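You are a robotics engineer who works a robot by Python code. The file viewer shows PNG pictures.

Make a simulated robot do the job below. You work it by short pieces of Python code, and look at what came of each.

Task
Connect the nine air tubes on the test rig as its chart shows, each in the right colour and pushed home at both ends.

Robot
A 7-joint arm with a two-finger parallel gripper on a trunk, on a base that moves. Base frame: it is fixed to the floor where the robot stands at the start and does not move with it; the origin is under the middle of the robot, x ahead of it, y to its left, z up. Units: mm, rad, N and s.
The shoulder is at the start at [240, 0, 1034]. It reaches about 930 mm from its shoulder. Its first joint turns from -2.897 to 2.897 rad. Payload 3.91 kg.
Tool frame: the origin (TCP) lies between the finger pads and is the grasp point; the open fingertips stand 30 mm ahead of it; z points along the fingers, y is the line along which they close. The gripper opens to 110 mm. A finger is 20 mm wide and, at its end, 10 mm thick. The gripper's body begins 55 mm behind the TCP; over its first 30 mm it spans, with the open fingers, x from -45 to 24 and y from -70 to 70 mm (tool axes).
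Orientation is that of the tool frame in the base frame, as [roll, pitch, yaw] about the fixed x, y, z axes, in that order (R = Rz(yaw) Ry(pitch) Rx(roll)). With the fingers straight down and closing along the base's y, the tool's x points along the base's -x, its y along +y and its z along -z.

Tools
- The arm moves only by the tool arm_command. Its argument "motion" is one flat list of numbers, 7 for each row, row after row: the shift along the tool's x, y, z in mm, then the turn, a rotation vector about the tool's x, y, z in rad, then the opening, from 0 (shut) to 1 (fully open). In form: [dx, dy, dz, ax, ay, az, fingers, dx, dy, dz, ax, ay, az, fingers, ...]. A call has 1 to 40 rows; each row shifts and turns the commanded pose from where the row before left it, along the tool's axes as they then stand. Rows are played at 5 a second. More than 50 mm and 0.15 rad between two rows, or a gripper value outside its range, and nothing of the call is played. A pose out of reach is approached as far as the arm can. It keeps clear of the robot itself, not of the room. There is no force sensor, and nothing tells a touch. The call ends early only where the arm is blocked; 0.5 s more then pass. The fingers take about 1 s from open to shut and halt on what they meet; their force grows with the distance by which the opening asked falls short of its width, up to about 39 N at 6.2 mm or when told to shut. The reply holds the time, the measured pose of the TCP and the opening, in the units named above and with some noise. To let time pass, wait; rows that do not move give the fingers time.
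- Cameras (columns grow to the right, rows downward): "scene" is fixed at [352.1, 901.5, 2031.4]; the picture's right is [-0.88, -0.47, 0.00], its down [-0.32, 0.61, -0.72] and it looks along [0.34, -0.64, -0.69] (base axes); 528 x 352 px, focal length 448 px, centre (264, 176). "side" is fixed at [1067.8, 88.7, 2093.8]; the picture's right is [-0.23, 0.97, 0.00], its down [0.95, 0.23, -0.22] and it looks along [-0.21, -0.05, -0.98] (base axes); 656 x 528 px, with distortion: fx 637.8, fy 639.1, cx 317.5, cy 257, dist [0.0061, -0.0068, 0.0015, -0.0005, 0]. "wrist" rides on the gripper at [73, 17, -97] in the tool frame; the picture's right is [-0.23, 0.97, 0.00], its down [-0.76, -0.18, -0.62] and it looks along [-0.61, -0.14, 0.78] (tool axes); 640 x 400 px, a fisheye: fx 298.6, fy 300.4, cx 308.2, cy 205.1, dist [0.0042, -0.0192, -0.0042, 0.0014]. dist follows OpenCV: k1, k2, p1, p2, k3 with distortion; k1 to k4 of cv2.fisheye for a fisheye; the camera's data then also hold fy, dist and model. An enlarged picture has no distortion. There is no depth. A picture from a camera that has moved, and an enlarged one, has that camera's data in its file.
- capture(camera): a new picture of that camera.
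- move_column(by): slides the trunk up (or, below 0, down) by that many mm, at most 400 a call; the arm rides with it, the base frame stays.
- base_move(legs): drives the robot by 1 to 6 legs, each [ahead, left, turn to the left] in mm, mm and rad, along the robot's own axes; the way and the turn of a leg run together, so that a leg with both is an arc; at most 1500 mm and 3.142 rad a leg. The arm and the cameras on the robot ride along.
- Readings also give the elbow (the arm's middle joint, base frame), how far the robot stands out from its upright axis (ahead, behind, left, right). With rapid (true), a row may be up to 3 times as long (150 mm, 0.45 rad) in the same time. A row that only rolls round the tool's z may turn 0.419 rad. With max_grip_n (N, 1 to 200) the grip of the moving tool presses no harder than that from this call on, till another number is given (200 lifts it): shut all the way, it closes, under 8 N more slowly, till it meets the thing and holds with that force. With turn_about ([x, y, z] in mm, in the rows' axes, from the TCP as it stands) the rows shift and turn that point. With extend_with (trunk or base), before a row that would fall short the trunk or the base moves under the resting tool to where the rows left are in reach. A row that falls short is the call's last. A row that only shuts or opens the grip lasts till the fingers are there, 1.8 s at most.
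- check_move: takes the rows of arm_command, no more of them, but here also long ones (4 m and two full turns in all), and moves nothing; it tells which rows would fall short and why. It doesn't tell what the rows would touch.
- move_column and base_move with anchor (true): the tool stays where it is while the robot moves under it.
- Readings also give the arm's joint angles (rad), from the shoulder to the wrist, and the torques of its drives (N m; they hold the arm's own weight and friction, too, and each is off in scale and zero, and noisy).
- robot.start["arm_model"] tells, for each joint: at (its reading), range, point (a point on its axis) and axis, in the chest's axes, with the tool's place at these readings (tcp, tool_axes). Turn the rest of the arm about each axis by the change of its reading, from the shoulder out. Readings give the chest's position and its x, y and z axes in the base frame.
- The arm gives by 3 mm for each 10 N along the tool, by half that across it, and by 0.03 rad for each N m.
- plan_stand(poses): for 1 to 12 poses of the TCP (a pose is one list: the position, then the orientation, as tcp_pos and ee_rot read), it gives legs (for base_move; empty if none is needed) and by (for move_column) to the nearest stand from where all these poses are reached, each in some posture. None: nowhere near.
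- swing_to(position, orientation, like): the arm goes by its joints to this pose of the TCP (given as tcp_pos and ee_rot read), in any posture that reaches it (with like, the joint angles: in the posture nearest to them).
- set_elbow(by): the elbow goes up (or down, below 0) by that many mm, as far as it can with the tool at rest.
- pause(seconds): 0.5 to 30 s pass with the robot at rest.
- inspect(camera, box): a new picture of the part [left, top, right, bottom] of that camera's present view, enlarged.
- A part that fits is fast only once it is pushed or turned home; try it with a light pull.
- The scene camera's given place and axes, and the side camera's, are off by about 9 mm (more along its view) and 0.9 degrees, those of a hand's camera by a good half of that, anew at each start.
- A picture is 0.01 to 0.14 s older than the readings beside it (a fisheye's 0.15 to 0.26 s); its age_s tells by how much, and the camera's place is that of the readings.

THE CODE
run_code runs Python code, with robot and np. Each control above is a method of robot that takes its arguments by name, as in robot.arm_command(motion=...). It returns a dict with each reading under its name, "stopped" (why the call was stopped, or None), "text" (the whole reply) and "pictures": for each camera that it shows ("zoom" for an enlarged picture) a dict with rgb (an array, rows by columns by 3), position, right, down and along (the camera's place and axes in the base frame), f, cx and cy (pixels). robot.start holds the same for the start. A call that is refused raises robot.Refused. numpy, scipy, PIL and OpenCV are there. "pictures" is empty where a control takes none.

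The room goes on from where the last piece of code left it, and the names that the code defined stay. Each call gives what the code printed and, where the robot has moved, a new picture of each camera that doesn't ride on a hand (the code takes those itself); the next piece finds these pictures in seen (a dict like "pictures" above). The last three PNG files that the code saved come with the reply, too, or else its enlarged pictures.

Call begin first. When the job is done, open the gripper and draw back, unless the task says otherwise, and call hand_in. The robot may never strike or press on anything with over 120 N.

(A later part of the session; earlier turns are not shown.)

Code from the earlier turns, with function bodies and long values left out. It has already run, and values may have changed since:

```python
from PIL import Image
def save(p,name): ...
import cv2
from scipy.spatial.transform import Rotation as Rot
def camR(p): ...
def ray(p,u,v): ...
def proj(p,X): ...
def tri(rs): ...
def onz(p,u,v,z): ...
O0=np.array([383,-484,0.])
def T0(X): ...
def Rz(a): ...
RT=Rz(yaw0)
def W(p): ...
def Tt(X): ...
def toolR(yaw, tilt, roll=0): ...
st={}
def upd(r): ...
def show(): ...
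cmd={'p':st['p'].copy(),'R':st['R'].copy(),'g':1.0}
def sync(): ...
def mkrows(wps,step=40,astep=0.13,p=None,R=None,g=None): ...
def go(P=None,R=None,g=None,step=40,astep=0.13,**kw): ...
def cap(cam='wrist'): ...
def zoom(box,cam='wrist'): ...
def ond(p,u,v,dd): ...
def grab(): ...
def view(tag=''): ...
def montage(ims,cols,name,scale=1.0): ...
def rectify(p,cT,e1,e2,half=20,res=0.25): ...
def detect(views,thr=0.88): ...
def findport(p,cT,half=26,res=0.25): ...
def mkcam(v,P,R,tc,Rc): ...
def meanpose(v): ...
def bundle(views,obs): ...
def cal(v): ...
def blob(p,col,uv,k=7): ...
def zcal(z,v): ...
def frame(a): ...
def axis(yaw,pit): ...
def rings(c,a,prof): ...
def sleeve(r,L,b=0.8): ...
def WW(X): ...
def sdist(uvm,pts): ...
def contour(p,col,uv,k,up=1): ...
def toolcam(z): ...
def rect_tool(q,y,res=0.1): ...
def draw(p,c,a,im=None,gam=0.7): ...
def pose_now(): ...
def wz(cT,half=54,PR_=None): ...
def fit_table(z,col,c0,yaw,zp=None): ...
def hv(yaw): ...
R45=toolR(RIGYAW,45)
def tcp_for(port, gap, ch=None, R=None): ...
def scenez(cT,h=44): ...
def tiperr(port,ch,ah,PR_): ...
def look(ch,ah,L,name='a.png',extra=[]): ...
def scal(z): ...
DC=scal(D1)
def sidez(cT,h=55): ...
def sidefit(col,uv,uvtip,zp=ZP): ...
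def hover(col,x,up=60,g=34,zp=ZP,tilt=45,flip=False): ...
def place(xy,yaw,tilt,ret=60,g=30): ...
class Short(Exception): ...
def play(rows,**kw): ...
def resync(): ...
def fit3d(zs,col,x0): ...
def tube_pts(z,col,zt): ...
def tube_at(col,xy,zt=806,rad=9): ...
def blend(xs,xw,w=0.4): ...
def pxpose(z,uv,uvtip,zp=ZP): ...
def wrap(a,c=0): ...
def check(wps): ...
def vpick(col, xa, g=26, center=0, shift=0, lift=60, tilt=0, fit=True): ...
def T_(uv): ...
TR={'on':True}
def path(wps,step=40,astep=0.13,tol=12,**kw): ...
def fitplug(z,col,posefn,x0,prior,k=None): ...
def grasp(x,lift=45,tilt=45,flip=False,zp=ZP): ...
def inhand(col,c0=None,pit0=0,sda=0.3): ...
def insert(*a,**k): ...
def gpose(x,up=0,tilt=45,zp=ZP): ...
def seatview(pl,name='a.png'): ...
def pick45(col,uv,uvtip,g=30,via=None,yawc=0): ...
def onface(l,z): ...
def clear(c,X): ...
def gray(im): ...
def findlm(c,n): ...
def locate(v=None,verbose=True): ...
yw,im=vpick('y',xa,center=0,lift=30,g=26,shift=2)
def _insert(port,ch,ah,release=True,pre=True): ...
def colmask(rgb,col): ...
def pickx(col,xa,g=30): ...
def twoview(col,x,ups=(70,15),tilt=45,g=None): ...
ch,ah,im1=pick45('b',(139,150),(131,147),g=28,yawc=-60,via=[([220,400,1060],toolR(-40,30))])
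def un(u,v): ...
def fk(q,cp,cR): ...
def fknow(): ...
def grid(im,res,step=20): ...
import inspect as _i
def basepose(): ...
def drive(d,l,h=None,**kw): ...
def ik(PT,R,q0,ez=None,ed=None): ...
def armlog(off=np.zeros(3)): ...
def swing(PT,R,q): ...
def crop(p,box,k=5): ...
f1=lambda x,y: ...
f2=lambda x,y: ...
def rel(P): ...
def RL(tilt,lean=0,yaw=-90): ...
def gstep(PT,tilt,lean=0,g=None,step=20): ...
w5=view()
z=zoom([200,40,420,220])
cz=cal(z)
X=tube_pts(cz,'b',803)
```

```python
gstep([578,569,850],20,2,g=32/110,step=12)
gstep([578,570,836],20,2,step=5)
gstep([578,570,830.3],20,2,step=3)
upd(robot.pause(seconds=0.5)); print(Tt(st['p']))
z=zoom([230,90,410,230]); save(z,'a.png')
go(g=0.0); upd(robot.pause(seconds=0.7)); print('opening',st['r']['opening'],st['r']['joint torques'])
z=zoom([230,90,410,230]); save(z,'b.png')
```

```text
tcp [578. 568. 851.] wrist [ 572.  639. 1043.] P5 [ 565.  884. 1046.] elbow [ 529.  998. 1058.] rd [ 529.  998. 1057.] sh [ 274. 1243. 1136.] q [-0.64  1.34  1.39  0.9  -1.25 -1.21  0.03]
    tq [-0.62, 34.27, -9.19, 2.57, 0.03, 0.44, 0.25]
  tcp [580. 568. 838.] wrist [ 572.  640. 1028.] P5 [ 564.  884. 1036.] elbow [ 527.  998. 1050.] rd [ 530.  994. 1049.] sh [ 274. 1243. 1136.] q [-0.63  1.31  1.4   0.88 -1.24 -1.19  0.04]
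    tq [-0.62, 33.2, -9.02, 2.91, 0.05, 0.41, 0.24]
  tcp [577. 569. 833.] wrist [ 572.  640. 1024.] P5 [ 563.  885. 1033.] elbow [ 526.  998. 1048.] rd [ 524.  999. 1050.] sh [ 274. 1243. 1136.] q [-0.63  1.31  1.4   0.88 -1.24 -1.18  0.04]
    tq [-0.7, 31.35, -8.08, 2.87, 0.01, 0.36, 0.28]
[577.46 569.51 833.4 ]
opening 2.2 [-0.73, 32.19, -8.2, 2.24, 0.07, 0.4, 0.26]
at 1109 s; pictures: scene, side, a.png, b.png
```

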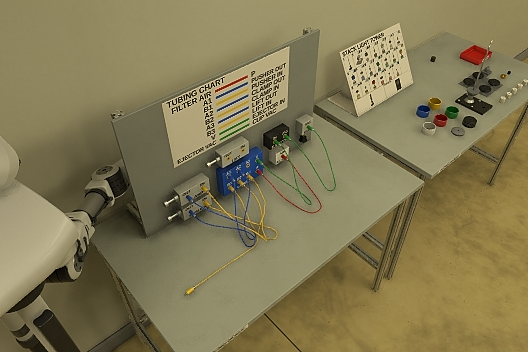

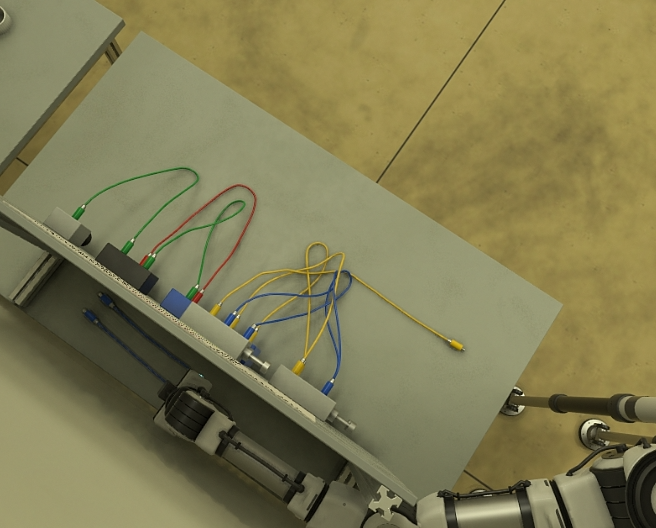

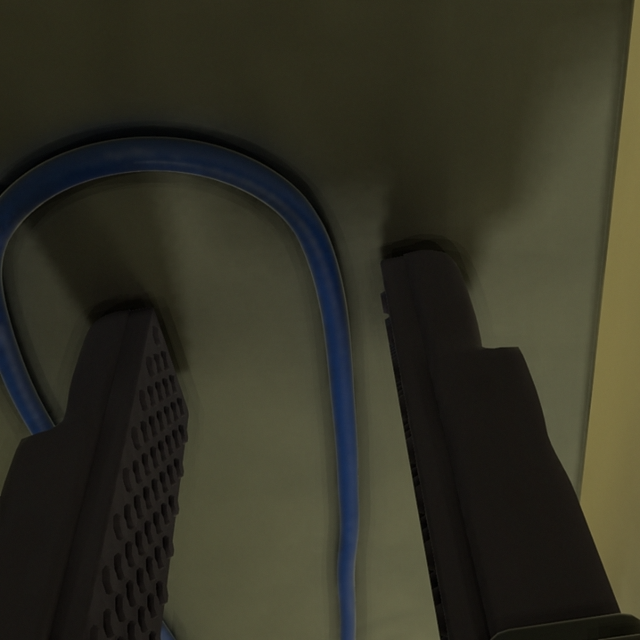

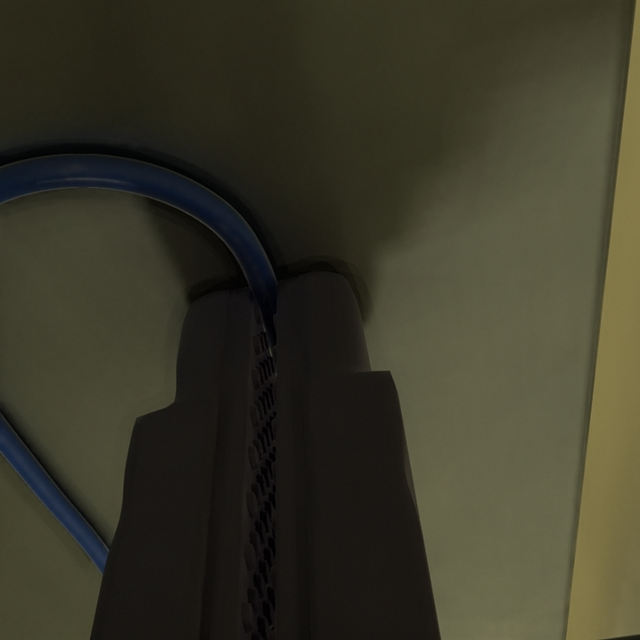

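```python
gstep([574,568,850],22,2,step=6)
print(st['r']['opening'])
gstep([570,558,900],25,1,step=12)
gstep([567,540,1000],30,step=15)
gstep([566,526,1100],40,step=15)
gstep([566,518,1180],48,step=15)
upd(robot.pause(seconds=1.0)); print(st['r']['opening']); save(view(),'a.png')
```

```text
tcp [573. 565. 851.] wrist [ 567.  644. 1041.] P5 [ 566.  889. 1041.] elbow [ 532. 1004. 1052.] rd [ 532. 1004. 1050.] sh [ 274. 1243. 1136.] q [-0.65  1.32  1.38  0.94 -1.22 -1.18  0.  ]
    tq [-1.14, 34.0, -9.74, 2.82, 0.06, 0.44, 0.22]
2.2
  tcp [570. 557. 900.] wrist [ 565.  643. 1086.] P5 [ 571.  887. 1069.] elbow [ 540. 1003. 1072.] rd [ 538. 1006. 1070.] sh [ 276. 1241. 1136.] q [-0.67  1.37  1.35  0.99 -1.25 -1.2  -0.03]
    tq [-0.77, 32.5, -10.02, 2.37, 0.0, 0.54, 0.3]
  tcp [ 568.  539. 1000.] wrist [ 566.  642. 1177.] P5 [ 571.  881. 1128.] elbow [ 540.  997. 1113.] rd [ 539.  998. 1111.] sh [ 275. 1242. 1134.] q [-0.65  1.48  1.26  0.98 -1.31 -1.25 -0.03]
    tq [-0.83, 33.21, -9.8, 2.71, 0.04, 0.64, 0.3]
  tcp [ 565.  525. 1099.] wrist [ 566.  657. 1254.] P5 [ 575.  888. 1176.] elbow [ 546. 1001. 1147.] rd [ 547. 1004. 1148.] sh [ 275. 1242. 1145.] q [-0.67  1.54  1.16  1.02 -1.29 -1.2  -0.04]
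    tq [-0.87, 34.46, -10.34, 2.28, 0.07, 0.79, 0.3]
  tcp [ 567.  517. 1180.] wrist [ 568.  669. 1317.] P5 [ 573.  890. 1214.] elbow [ 542. 1000. 1173.] rd [ 540.  999. 1174.] sh [ 275. 1242. 1145.] q [-0.65  1.6   1.06  1.   -1.28 -1.17 -0.03]
    tq [-1.08, 33.37, -9.77, 3.05, 0.04, 0.9, 0.25]
2.2
at 1119 s; pictures: scene, side, a.png
```

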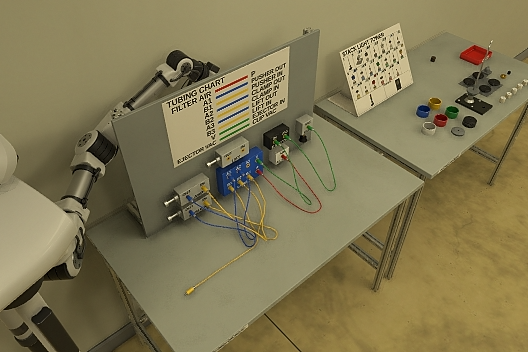

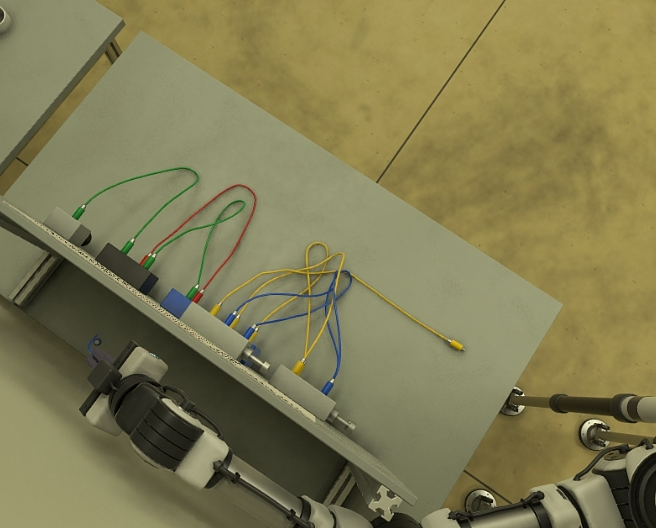

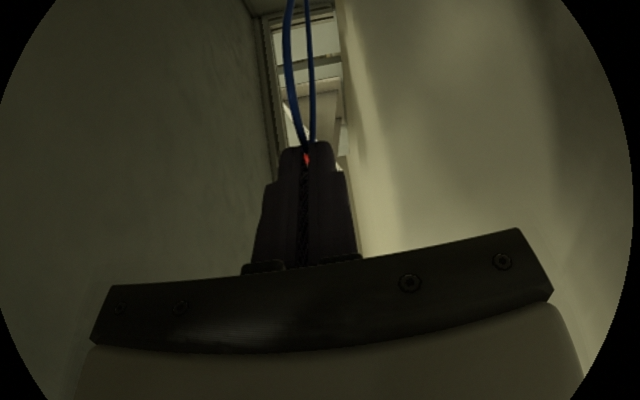

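```python
gstep([566,516,1250],58,step=15)
gstep([566,512,1310],66,step=15)
gstep([565,520,1380],72,step=15)
gstep([564,540,1430],75,step=15)
print(st['r']['opening'])
drive(211,1700); armlog(); print(st['r']['opening'],st['r']['joint torques'])
```

```text
tcp [ 566.  514. 1250.] wrist [ 566.  688. 1357.] P5 [ 575.  899. 1233.] elbow [ 546. 1005. 1183.] rd [ 545. 1009. 1185.] sh [ 275. 1242. 1145.] q [-0.67  1.62  0.98  1.04 -1.25 -1.09 -0.04]
    tq [-0.71, 33.17, -9.75, 3.11, -0.04, 0.99, 0.3]
  tcp [ 567.  511. 1310.] wrist [ 566.  698. 1392.] P5 [ 571.  900. 1254.] elbow [ 540. 1002. 1198.] rd [ 540. 1002. 1200.] sh [ 275. 1242. 1145.] q [-0.65  1.66  0.91  1.01 -1.23 -1.02 -0.02]
    tq [-0.89, 32.72, -9.37, 3.18, -0.02, 1.03, 0.34]
  tcp [ 565.  519. 1382.] wrist [ 566.  714. 1442.] P5 [ 565.  903. 1287.] elbow [ 532. 1000. 1223.] rd [ 532. 1003. 1222.] sh [ 275. 1242. 1145.] q [-0.62  1.72  0.83  0.95 -1.23 -1.    0.  ]
    tq [-0.95, 32.51, -7.97, 3.68, 0.06, 1.11, 0.26]
  tcp [ 564.  539. 1431.] wrist [ 564.  737. 1484.] P5 [ 561.  914. 1315.] elbow [ 526. 1004. 1244.] rd [ 526. 1005. 1246.] sh [ 274. 1241. 1136.] q [-0.62  1.8   0.77  0.91 -1.25 -1.03  0.02]
    tq [-0.05, 32.87, -7.73, 2.92, -0.11, 1.09, 0.33]
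2.6
base [ 212.1 1705.2  -74.9] stopped None
  tcp [ 562.  768. 1430.] wrist [ 562.  968. 1484.] P5 [ 559. 1144. 1315.] elbow [ 524. 1235. 1244.] rd [ 524. 1234. 1244.] sh [ 273. 1473. 1136.] q [-0.62  1.8   0.77  0.91 -1.25 -1.03  0.02]
2.6 [-0.64, 32.09, -7.74, 3.41, -0.03, 1.13, 0.29]
at 1132 s; pictures: scene, side
```

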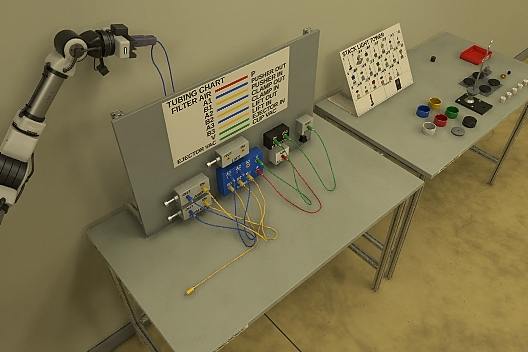

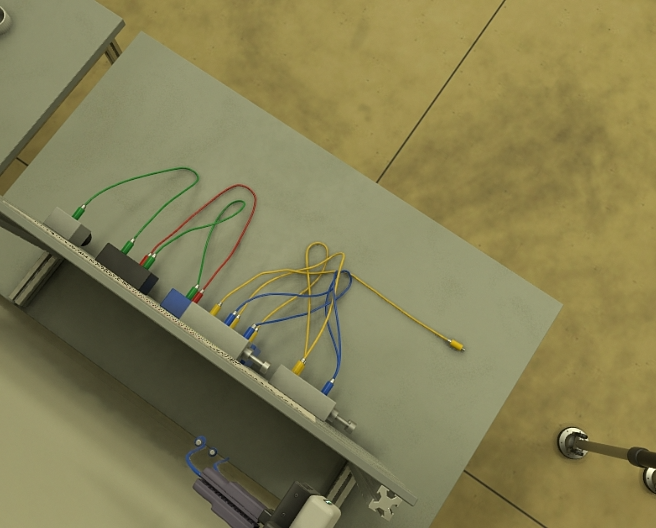

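```python
drive(205,2055); armlog(); print(st['r']['opening'])
upd(robot.pause(seconds=1.0)); save(cap('scene'),'a.png')
upd(robot.base_move(legs=[[0,0,float(np.radians(-18))]])); sync(); armlog(); print(basepose(),st['r']['opening'])
```

```text
base [ 205.1 2048.7  -75. ] stopped None
  tcp [ 557. 1114. 1430.] wrist [ 556. 1312. 1484.] P5 [ 553. 1489. 1314.] elbow [ 518. 1580. 1243.] rd [ 516. 1579. 1242.] sh [ 267. 1817. 1135.] q [-0.62  1.8   0.77  0.91 -1.25 -1.03  0.02]
2.6
  tcp [ 253. 1052. 1430.] wrist [ 314. 1240. 1484.] P5 [ 365. 1410. 1314.] elbow [ 360. 1507. 1243.] rd [ 356. 1506. 1245.] sh [ 194. 1810. 1135.] q [-0.62  1.8   0.77  0.91 -1.25 -1.03  0.02]
[ 202.83 2046.73  -92.82] 2.6
at 1141 s; pictures: scene, side, a.png
```

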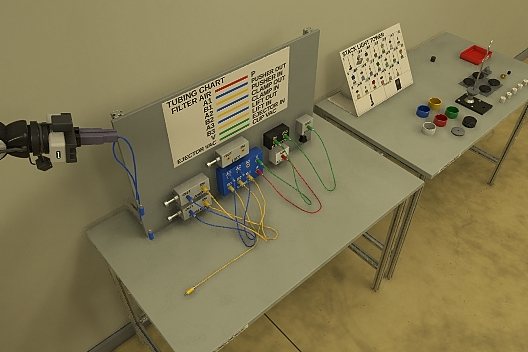

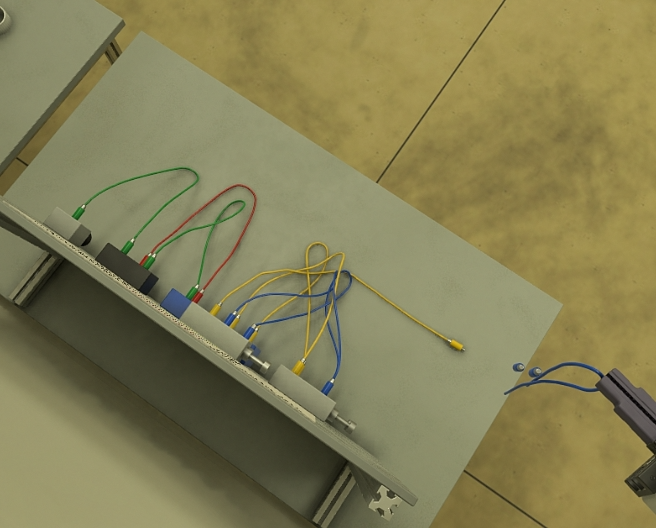

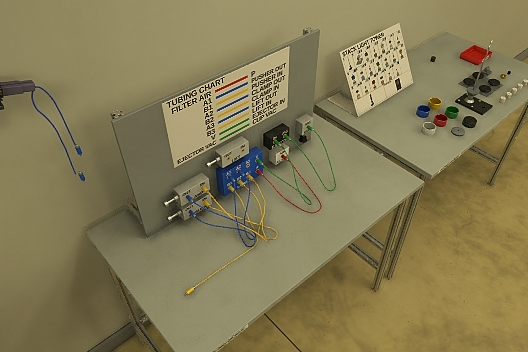

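```python
go(np.array([170,1060,1270.]),toolR(-92,40),step=20,astep=0.07); armlog()
upd(robot.base_move(legs=[[130,0,0]])); sync(); b=basepose(); t=Tt(st['p']); print(b,t)
Rr=np.hypot(*(t[:2]-b[:2])); a=np.radians(-b[2])
upd(robot.base_move(legs=[[0,float(-Rr*a/2),float(a/2)]])); sync(); print(basepose(),Tt(st['p']),st['r']['opening'])
```

```text
tcp [ 168. 1059. 1269.] wrist [ 173. 1192. 1425.] P5 [ 273. 1374. 1296.] elbow [ 292. 1478. 1239.] rd [ 292. 1479. 1240.] sh [ 193. 1810. 1133.] q [-0.42  1.82  1.04  0.86 -1.12 -1.49 -0.4 ]
[ 198.79 1919.4   -92.88] [ 161.02  930.51 1269.3 ]
[-534.42 1648.4   -46.18] [ 163.25  938.88 1268.8 ] 2.3
at 1156 s; pictures: scene, side
```

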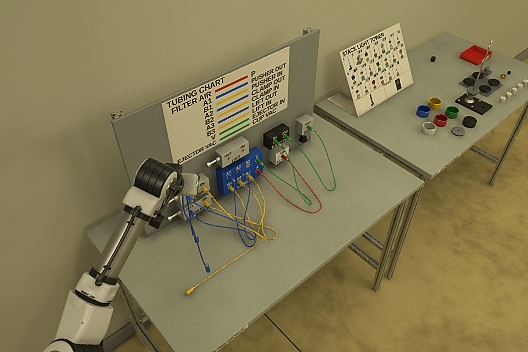

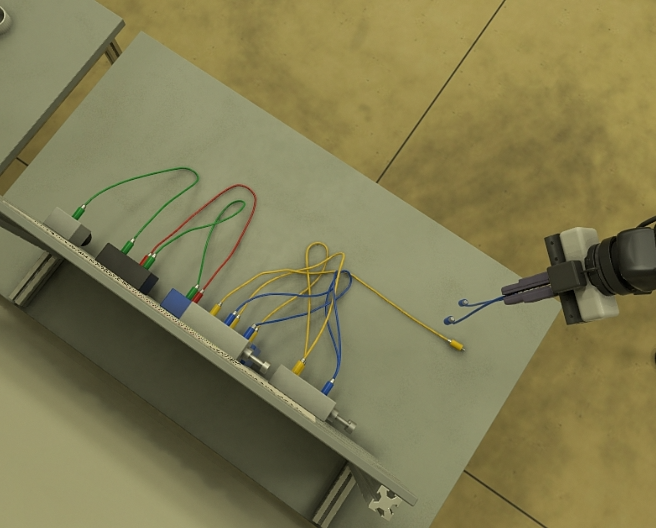

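```python
b=basepose(); a=np.radians(-b[2])
upd(robot.base_move(legs=[[0,float(-Rr*a),float(a)]])); sync(); print(basepose(),Tt(st['p']),st['r']['opening'])
b=basepose(); drive(-534,b[1],anchor=True); armlog(); print(st['r']['opening'])
```

```text
[-836.45  929.47    0.06] [ 152.34  939.38 1269.7 ] 2.3
base [-537.2  929.4   -0.1] stopped None
  tcp [ 151.  939. 1268.] wrist [  19.  937. 1426.] P5 [ -22. 1128. 1280.] elbow [ -69. 1201. 1195.] rd [ -66. 1201. 1197.] sh [-297.  927. 1134.] q [-0.94  1.67  0.74  2.06 -1.4  -1.94 -1.  ]
2.2
at 1174 s; pictures: scene, side
```

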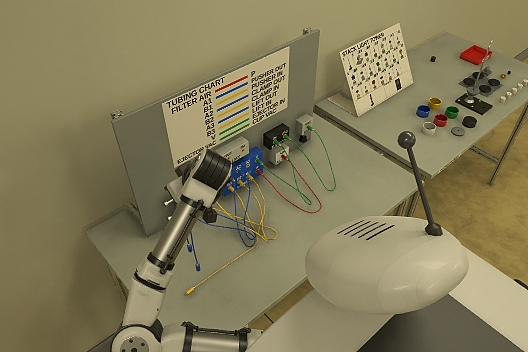

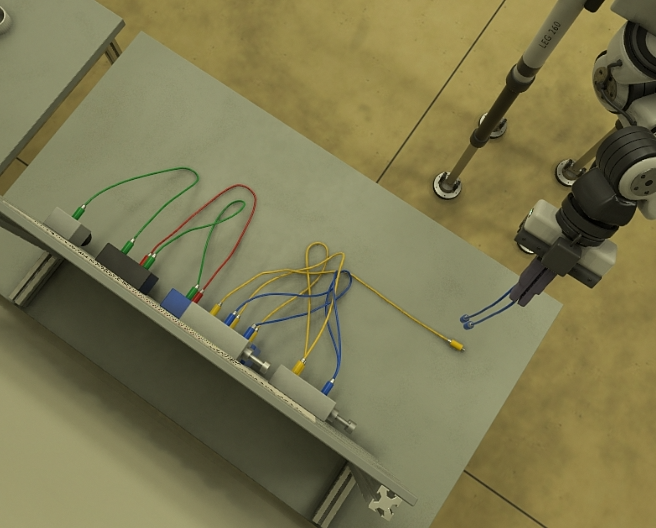

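```python
def planview(name='a.png'):
    p=cap('side'); q=dict(DC); q['rgb']=p['rgb']
    ls=np.arange(1120,-21,-1.0); ds=np.arange(520,-41,-1.0); L,D=np.meshgrid(ls,ds)
    X=np.stack([D,L,np.full_like(L,804)],-1)
    uv=proj(q,O0+X.reshape(-1,3)@RT.T).reshape(*L.shape,2).astype(np.float32)
    im=cv2.remap(p['rgb'].astype(np.uint8),uv[...,0],uv[...,1],cv2.INTER_CUBIC); im=np.ascontiguousarray((255*(im/255.)**0.75).astype(np.uint8))
    for l in range(0,1101,100):
        x=1120-l; ov=im.copy(); cv2.line(ov,(x,0),(x,im.shape[0]),(0,255,255),1); im=cv2.addWeighted(ov,.3,im,.7,0); cv2.putText(im,str(l),(x-14,552),0,0.4,(255,255,255),1)
    for d in range(0,501,100):
        y=520-d; ov=im.copy(); cv2.line(ov,(0,y),(im.shape[1],y),(0,255,255),1); im=cv2.addWeighted(ov,.3,im,.7,0); cv2.putText(im,str(d),(2,y-2),0,0.4,(255,255,255),1)
    Image.fromarray(im).save(name)
planview()
```

```text
at 1177 s; pictures: a.png
```

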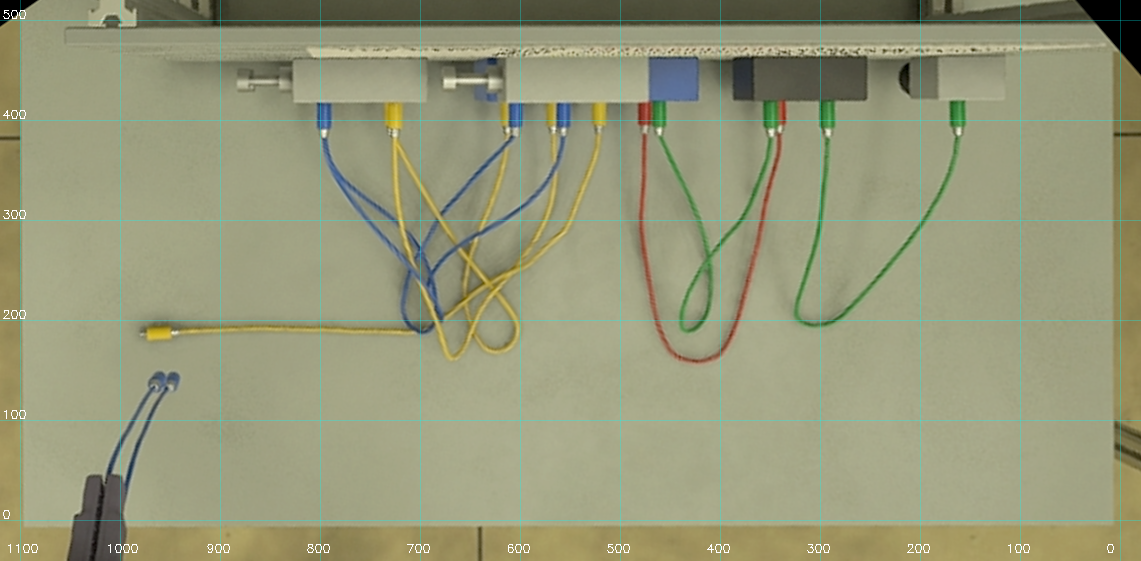

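```python
go(np.array([150,900,1240.]),toolR(-30,38),step=20,astep=0.07)
drive(-534,517,0); armlog()
P0=np.array([118,235,831.]); u=np.array([-0.10,0.995,0])
wl=[(P0+[0,0,385],toolR(-84,35))]+[(P0+r*(np.sin(np.radians(t))*u+np.cos(np.radians(t))*np.array([0,0,1.])),toolR(-84,tl)) for t,r,tl in [(8,350,35),(20,330,32),(35,320,28),(50,315,24),(65,315,21),(80,315,20),(88,318,20)]]
print(check(wl))
path(wl[:1],step=15,astep=0.06); upd(robot.pause(seconds=4)); armlog(); print(st['r']['opening'])
```

```text
base [-529.9  520.5   -0.3] stopped None
  tcp [ 154.  490. 1240.] wrist [  44.  552. 1402.] P5 [ -22.  739. 1259.] elbow [ -80.  808. 1178.] rd [ -79.  810. 1178.] sh [-293.  518. 1138.] q [-1.01  1.62  0.81  2.06 -1.63 -1.65 -0.55]
every row is in reach
  tcp [ 118.  235. 1217.] wrist [ 107.  351. 1384.] P5 [  89.  552. 1245.] elbow [  47.  639. 1173.] rd [  50.  641. 1172.] sh [-292.  518. 1140.] q [-0.42  1.6   0.93  1.83 -1.78 -1.56 -0.02]
2.3
at 1195 s; pictures: scene, side
```

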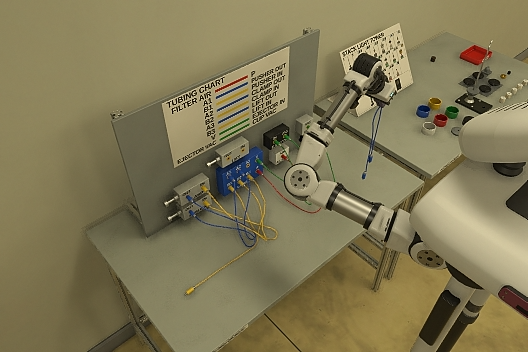

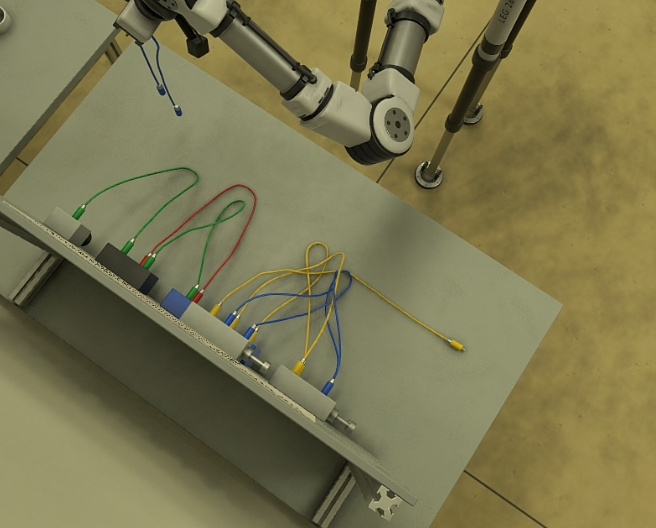

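```python
path([(np.array([140,225,1185.]),toolR(-84,35)),(np.array([135,245,1150.]),None),(np.array([100,275,1120.]),None),(np.array([85,320,1085.]),toolR(-84,32))],step=8,astep=0.06)
upd(robot.pause(seconds=1.0)); planview('a.png')
```

```text
at 1205 s; pictures: scene, side, a.png
```

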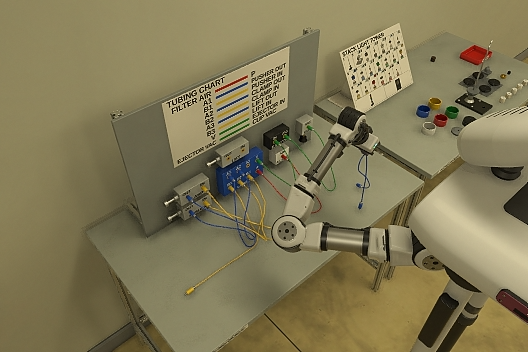

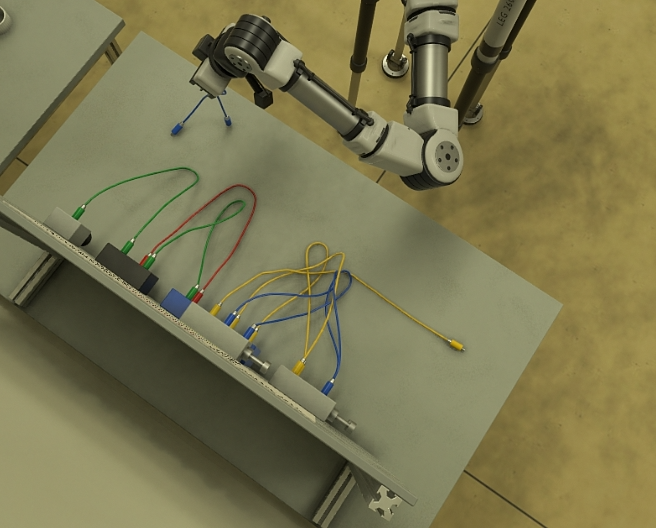

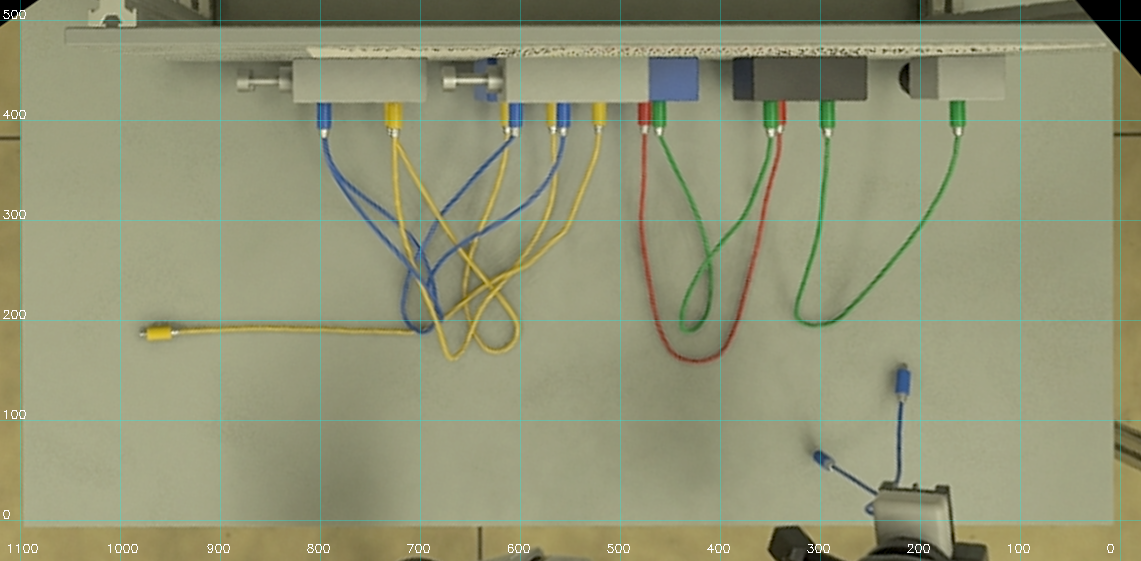

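```python
path([(np.array([100,385,1025.]),toolR(-84,28)),(np.array([105,455,935.]),toolR(-86,24)),(np.array([103,505,865.]),toolR(-88,20))],step=10,astep=0.06)
upd(robot.pause(seconds=1.0)); planview('a.png'); save(view(),'b.png'); armlog()
```

```text
tcp [102. 504. 866.] wrist [ 100.  574. 1057.] P5 [-58. 747. 985.] elbow [-159.  809.  965.] rd [-161.  809.  967.] sh [-293.  519. 1134.] q [-1.25  1.08  1.53  2.15 -1.39 -1.6   0.67]
at 1212 s; pictures: scene, side, a.png, b.png
```

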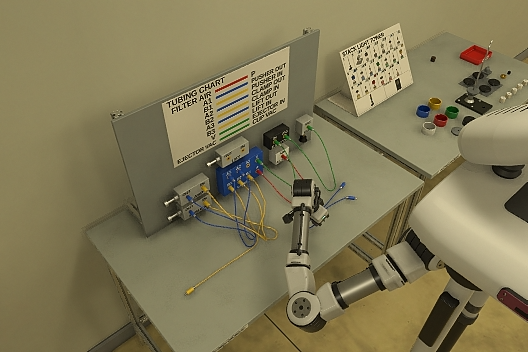

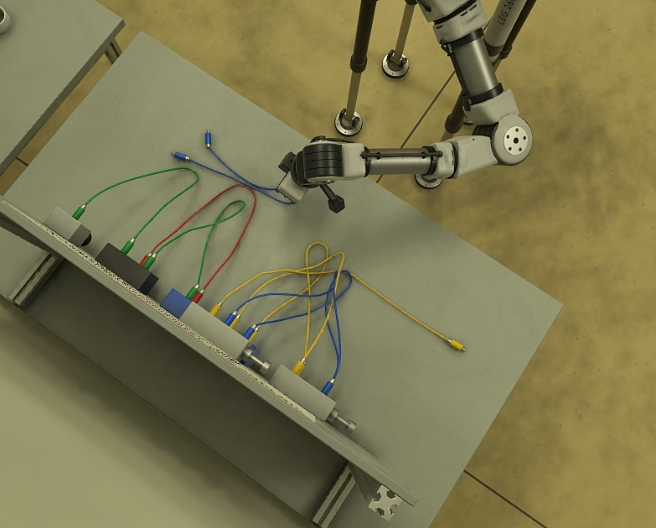

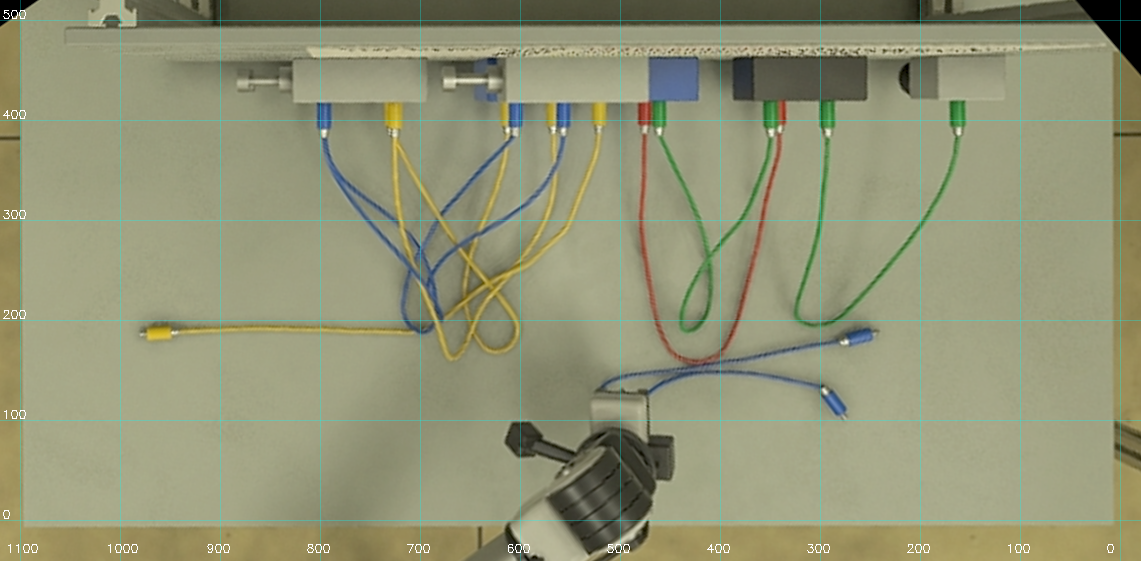

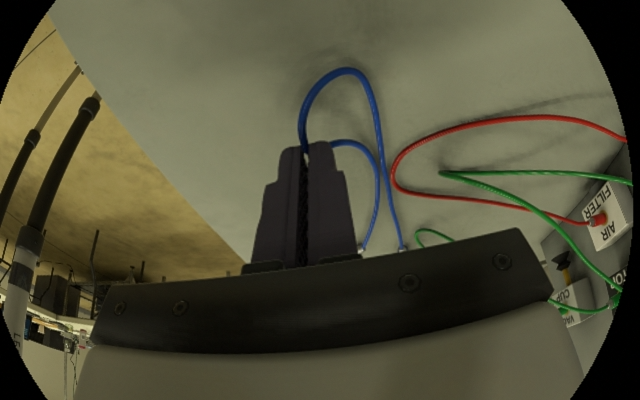

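```python
path([(np.array([80,545,845.]),toolR(-88,20)),(np.array([78,560,835.]),None)],step=6,astep=0.06)
go(g=14/110); upd(robot.pause(seconds=0.7)); go(np.array([78,560,900.]),step=10)
path([(np.array([90,480,1000.]),toolR(-70,35)),(np.array([60,300,1060.]),toolR(-70,45))])
upd(robot.pause(seconds=1.0)); planview('a.png'); armlog()
```

```text
tcp [  58.  299. 1061.] wrist [   9.  435. 1204.] P5 [   5.  647. 1081.] elbow [ -33.  745. 1021.] rd [ -33.  748. 1025.] sh [-292.  519. 1134.] q [-0.81  1.22  1.17  2.42 -1.39 -1.34 -0.29]
at 1222 s; pictures: scene, side, a.png
```

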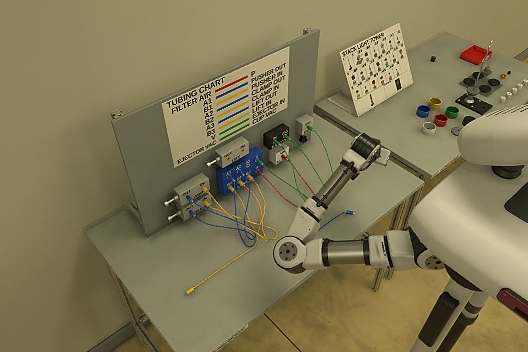

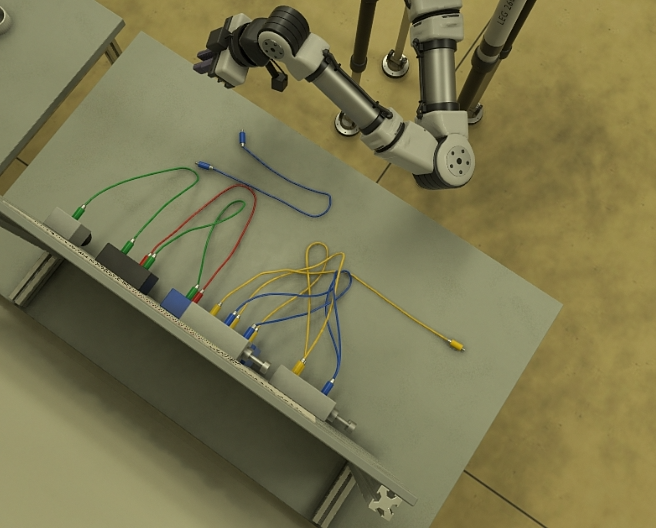

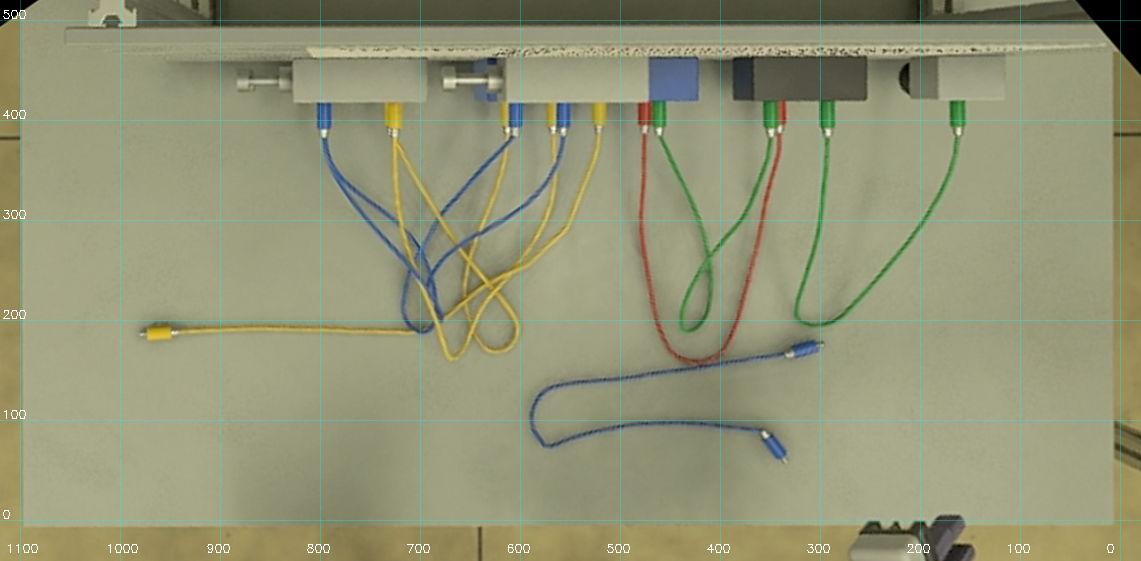

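```python
TR['on']=True
path([(np.array([200,450,1080.]),toolR(-30,45)),(np.array([310,540,1020.]),R45)]); armlog()
upd(robot.pause(seconds=0.5)); L=locate(); print('vision - reading',(L[0]-st['p'])@RT, 'vision - cmd',(L[0]-cmd['p'])@RT, np.degrees(Rot.from_matrix(L[1]@st['R'].T).as_rotvec()))
save(view(),'a.png')
```

```text
tcp [ 310.  539. 1019.] wrist [ 164.  540. 1165.] P5 [  27.  717. 1067.] elbow [ -67.  781. 1028.] rd [ -70.  781. 1027.] sh [-292.  519. 1136.] q [-0.96  1.24  1.25  1.97 -0.77 -1.45 -0.82]
  marks 21 res px 0.13 true-cmd [-0.92 -0.67  0.45] [-0.13 -0.05 -0.24]
vision - reading [-0.63 -0.25  0.24] vision - cmd [-0.92 -0.67  0.45] [ 0.05 -0.03 -0.02]
at 1225 s; pictures: scene, side, a.png
```

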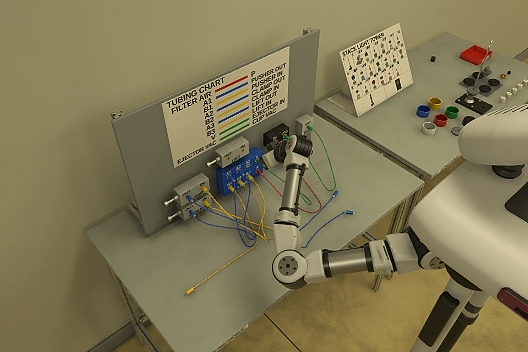

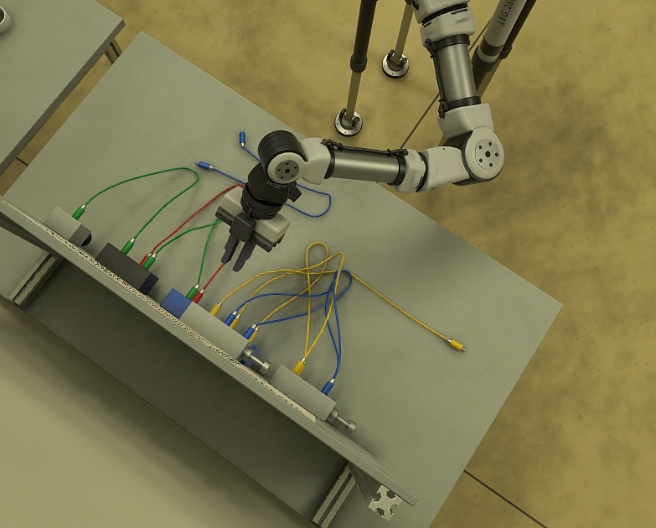

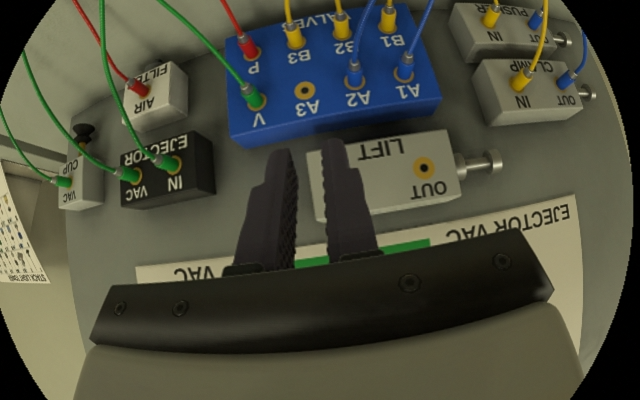

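```python
ch,ah,im=pick45('b',(204,166),(196,163),g=25,via=[(np.array([220,420,1060.]),toolR(-40,45))],yawc=-80)
Image.fromarray(im).save('a.png'); armlog(); print(ch,ah)
```

```text
side fit [172.37 318.64 -73.59] 0.52
  view 70 [172.27 317.15 -73.78] 0.73 z read-cmd 0.4
  view 15 [172.07 314.63 -73.58] 0.67 z read-cmd 1.5
  tri [171.56 319.48 809.37] [0.3, 0.3]
plug [171.54 317.75 -73.68] 808.1186150810382
opening 10.9 z 830.1
Traceback (most recent call last):
  File "code154", line 1, in <module>
    ch,ah,im=pick45('b',(204,166),(196,163),g=25,via=[(np.array([220,420,1060.]),toolR(-40,45))],yawc=-80)
             ~~~~~~^^^^^^^^^^^^^^^^^^^^^^^^^^^^^^^^^^^^^^^^^^^^^^^^^^^^^^^^^^^^^^^^^^^^^^^^^^^^^^^^^^^^^^^
  File "code93", line 13, in pick45
    ch,ah,im1=inhand(col); return ch,ah,im1
              ~~~~~~^^^^^
  File "code79", line 21, in inhand
    pts=pts[sdist(proj(z,P+FB@R.T),pts)>0]; x=x0.copy(); prior=np.array([sda,1.5,4,0.3,0.7])
                           ~~^~~~
ValueError: matmul: Input operand 1 has a mismatch in its core dimension 0, with gufunc signature (n?,k),(k,m?)->(n?,m?) (size 3 is different from 2)
at 1236 s; pictures: scene, side, 1558_zoom.png, 1561_zoom.png, 1567_zoom.png
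```

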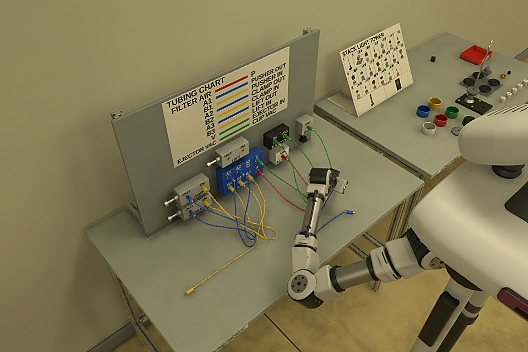

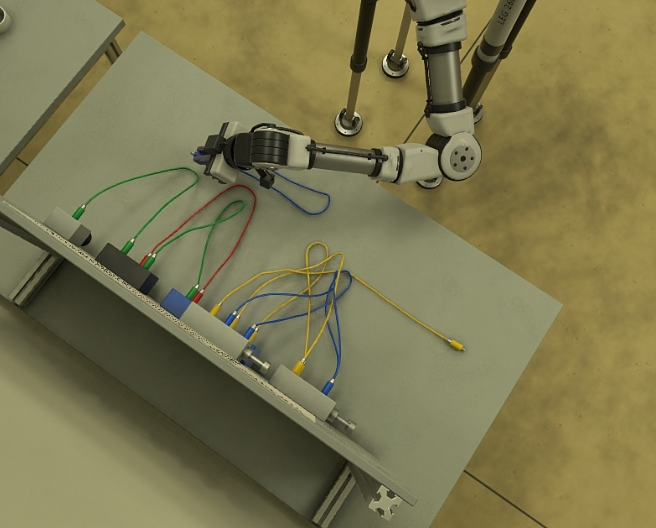

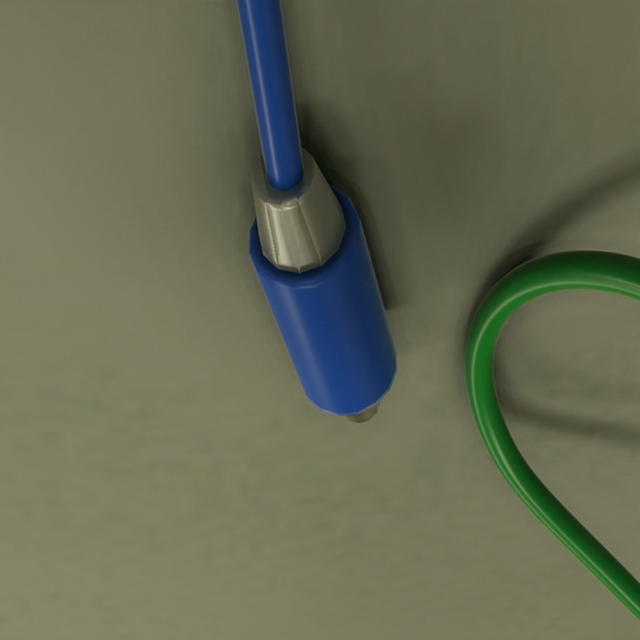

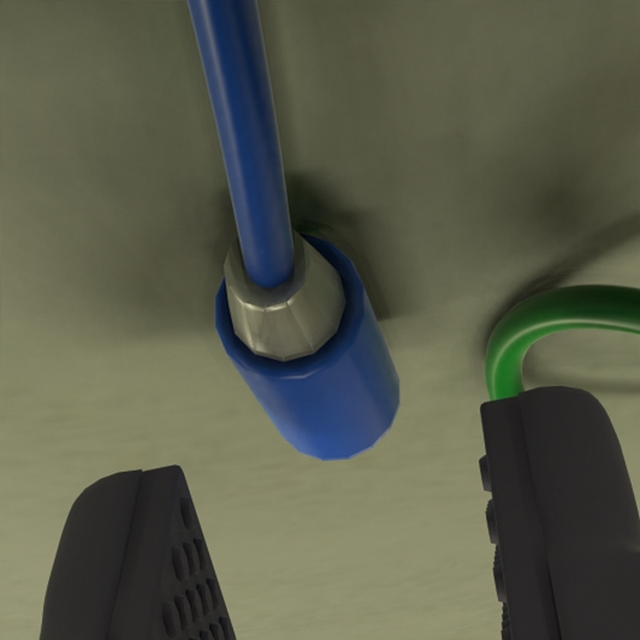

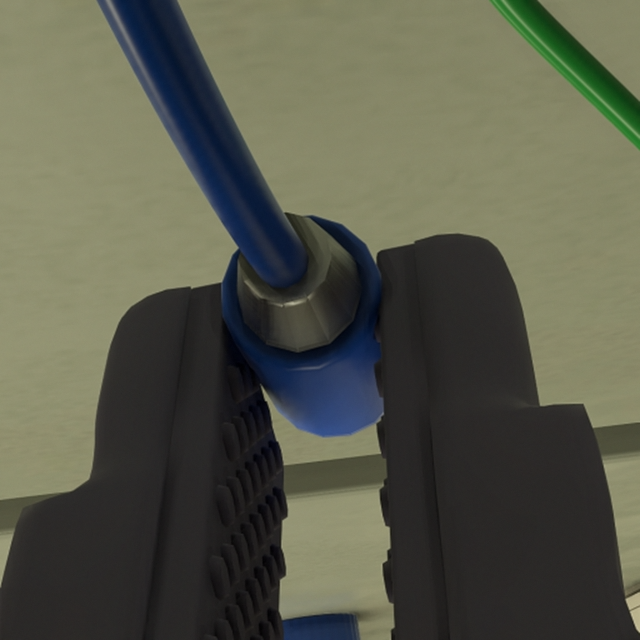

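```python
import linecache,re
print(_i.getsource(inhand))
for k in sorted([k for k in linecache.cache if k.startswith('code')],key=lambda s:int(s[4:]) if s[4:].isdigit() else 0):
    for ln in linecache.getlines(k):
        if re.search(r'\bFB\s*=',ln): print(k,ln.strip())
mine={'P','A','t','R','z','X','l','s','lo','hi','p','n','i','vw0','r','QR','off','name','PT','ez','q0','q','c','seq','w1','w2','c1','c2','f1','f2','FB','w3','w4','cz','uv','zz','w5','b','Rr','a','P0','u','wl','L','e','crop','swing','drive','rel','RL','ik','basepose','planview','gstep','armlog'}
import types
def gl(code):
    import dis
    out={x.argval for x in dis.get_instructions(code) if x.opname=='LOAD_GLOBAL'}
    for c_ in code.co_consts:
        if isinstance(c_,types.CodeType): out|=gl(c_)
    return out
for k,v in list(globals().items()):
    if isinstance(v,types.FunctionType) and v.__code__.co_filename.startswith('code') and k not in mine:
        h_=gl(v.__code__)&mine
        if h_: print(k,h_)
```

```text
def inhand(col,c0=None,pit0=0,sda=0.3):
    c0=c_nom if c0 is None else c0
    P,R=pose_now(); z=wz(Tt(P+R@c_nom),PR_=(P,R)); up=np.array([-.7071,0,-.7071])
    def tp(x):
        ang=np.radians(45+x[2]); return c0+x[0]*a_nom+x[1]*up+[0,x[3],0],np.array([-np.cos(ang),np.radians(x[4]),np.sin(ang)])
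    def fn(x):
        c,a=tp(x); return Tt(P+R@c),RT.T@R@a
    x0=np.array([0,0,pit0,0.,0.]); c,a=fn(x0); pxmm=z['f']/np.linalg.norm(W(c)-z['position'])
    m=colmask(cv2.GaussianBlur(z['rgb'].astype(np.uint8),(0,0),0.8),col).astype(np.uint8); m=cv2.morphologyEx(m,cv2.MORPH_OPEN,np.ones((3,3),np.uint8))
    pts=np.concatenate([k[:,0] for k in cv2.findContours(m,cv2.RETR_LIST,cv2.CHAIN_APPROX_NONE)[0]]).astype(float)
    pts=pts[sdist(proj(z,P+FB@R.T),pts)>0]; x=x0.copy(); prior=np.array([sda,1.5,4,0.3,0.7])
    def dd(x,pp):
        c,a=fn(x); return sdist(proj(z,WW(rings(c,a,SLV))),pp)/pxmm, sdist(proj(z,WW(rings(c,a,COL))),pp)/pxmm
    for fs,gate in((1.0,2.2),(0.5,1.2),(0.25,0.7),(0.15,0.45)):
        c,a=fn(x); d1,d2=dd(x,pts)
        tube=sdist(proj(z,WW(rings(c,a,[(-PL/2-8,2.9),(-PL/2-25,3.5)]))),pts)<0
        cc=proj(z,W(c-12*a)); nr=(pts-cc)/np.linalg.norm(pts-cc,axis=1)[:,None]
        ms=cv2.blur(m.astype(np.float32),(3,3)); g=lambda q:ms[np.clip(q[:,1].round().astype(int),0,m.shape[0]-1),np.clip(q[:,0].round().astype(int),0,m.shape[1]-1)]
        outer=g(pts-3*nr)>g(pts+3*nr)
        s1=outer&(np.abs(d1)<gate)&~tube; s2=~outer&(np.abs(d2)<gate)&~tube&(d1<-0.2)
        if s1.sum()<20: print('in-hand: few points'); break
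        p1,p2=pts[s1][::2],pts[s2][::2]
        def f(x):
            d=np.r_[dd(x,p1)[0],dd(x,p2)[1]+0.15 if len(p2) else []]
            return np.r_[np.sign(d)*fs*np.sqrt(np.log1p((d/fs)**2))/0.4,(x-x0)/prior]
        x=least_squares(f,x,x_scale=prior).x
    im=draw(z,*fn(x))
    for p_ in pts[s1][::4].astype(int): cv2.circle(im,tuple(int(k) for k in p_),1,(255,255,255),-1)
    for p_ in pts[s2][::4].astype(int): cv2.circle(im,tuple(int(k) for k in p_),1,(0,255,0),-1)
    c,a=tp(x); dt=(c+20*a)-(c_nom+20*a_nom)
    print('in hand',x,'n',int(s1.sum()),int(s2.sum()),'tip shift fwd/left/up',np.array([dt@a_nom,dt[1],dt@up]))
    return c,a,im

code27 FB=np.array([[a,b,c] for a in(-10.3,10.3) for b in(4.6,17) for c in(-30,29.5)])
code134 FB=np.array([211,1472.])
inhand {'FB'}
at 1236 s; pictures: none, as the robot has not moved
```

```python
FB=np.array([[a,b,c] for a in(-10.3,10.3) for b in(4.6,17) for c in(-30,29.5)])
ch,ah,im=inhand('b'); Image.fromarray(im).save('a.png')
path([(np.array([170,380,960.]),toolR(-55,45)),(np.array([220,490,985.]),toolR(-20,45)),(np.array([290,533,975.]),R45),(np.array([328,533.8,951.]),R45)],step=20,astep=0.1)
upd(robot.pause(seconds=0.5)); armlog(); print(st['r']['opening']); save(view(),'b.png')
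```

```text
in hand [ 0.2  -0.21 -1.88  0.12 -0.94] n 282 163 tip shift fwd/left/up [ 0.19 -0.21  0.45]
  tcp [328. 534. 952.] wrist [ 184.  533. 1097.] P5 [  28.  698. 1004.] elbow [-72. 757. 973.] rd [-74. 755. 976.] sh [-292.  518. 1134.] q [-0.93  1.08  1.29  1.9  -0.61 -1.39 -0.76]
10.9
at 1241 s; pictures: scene, side, a.png, b.png
```

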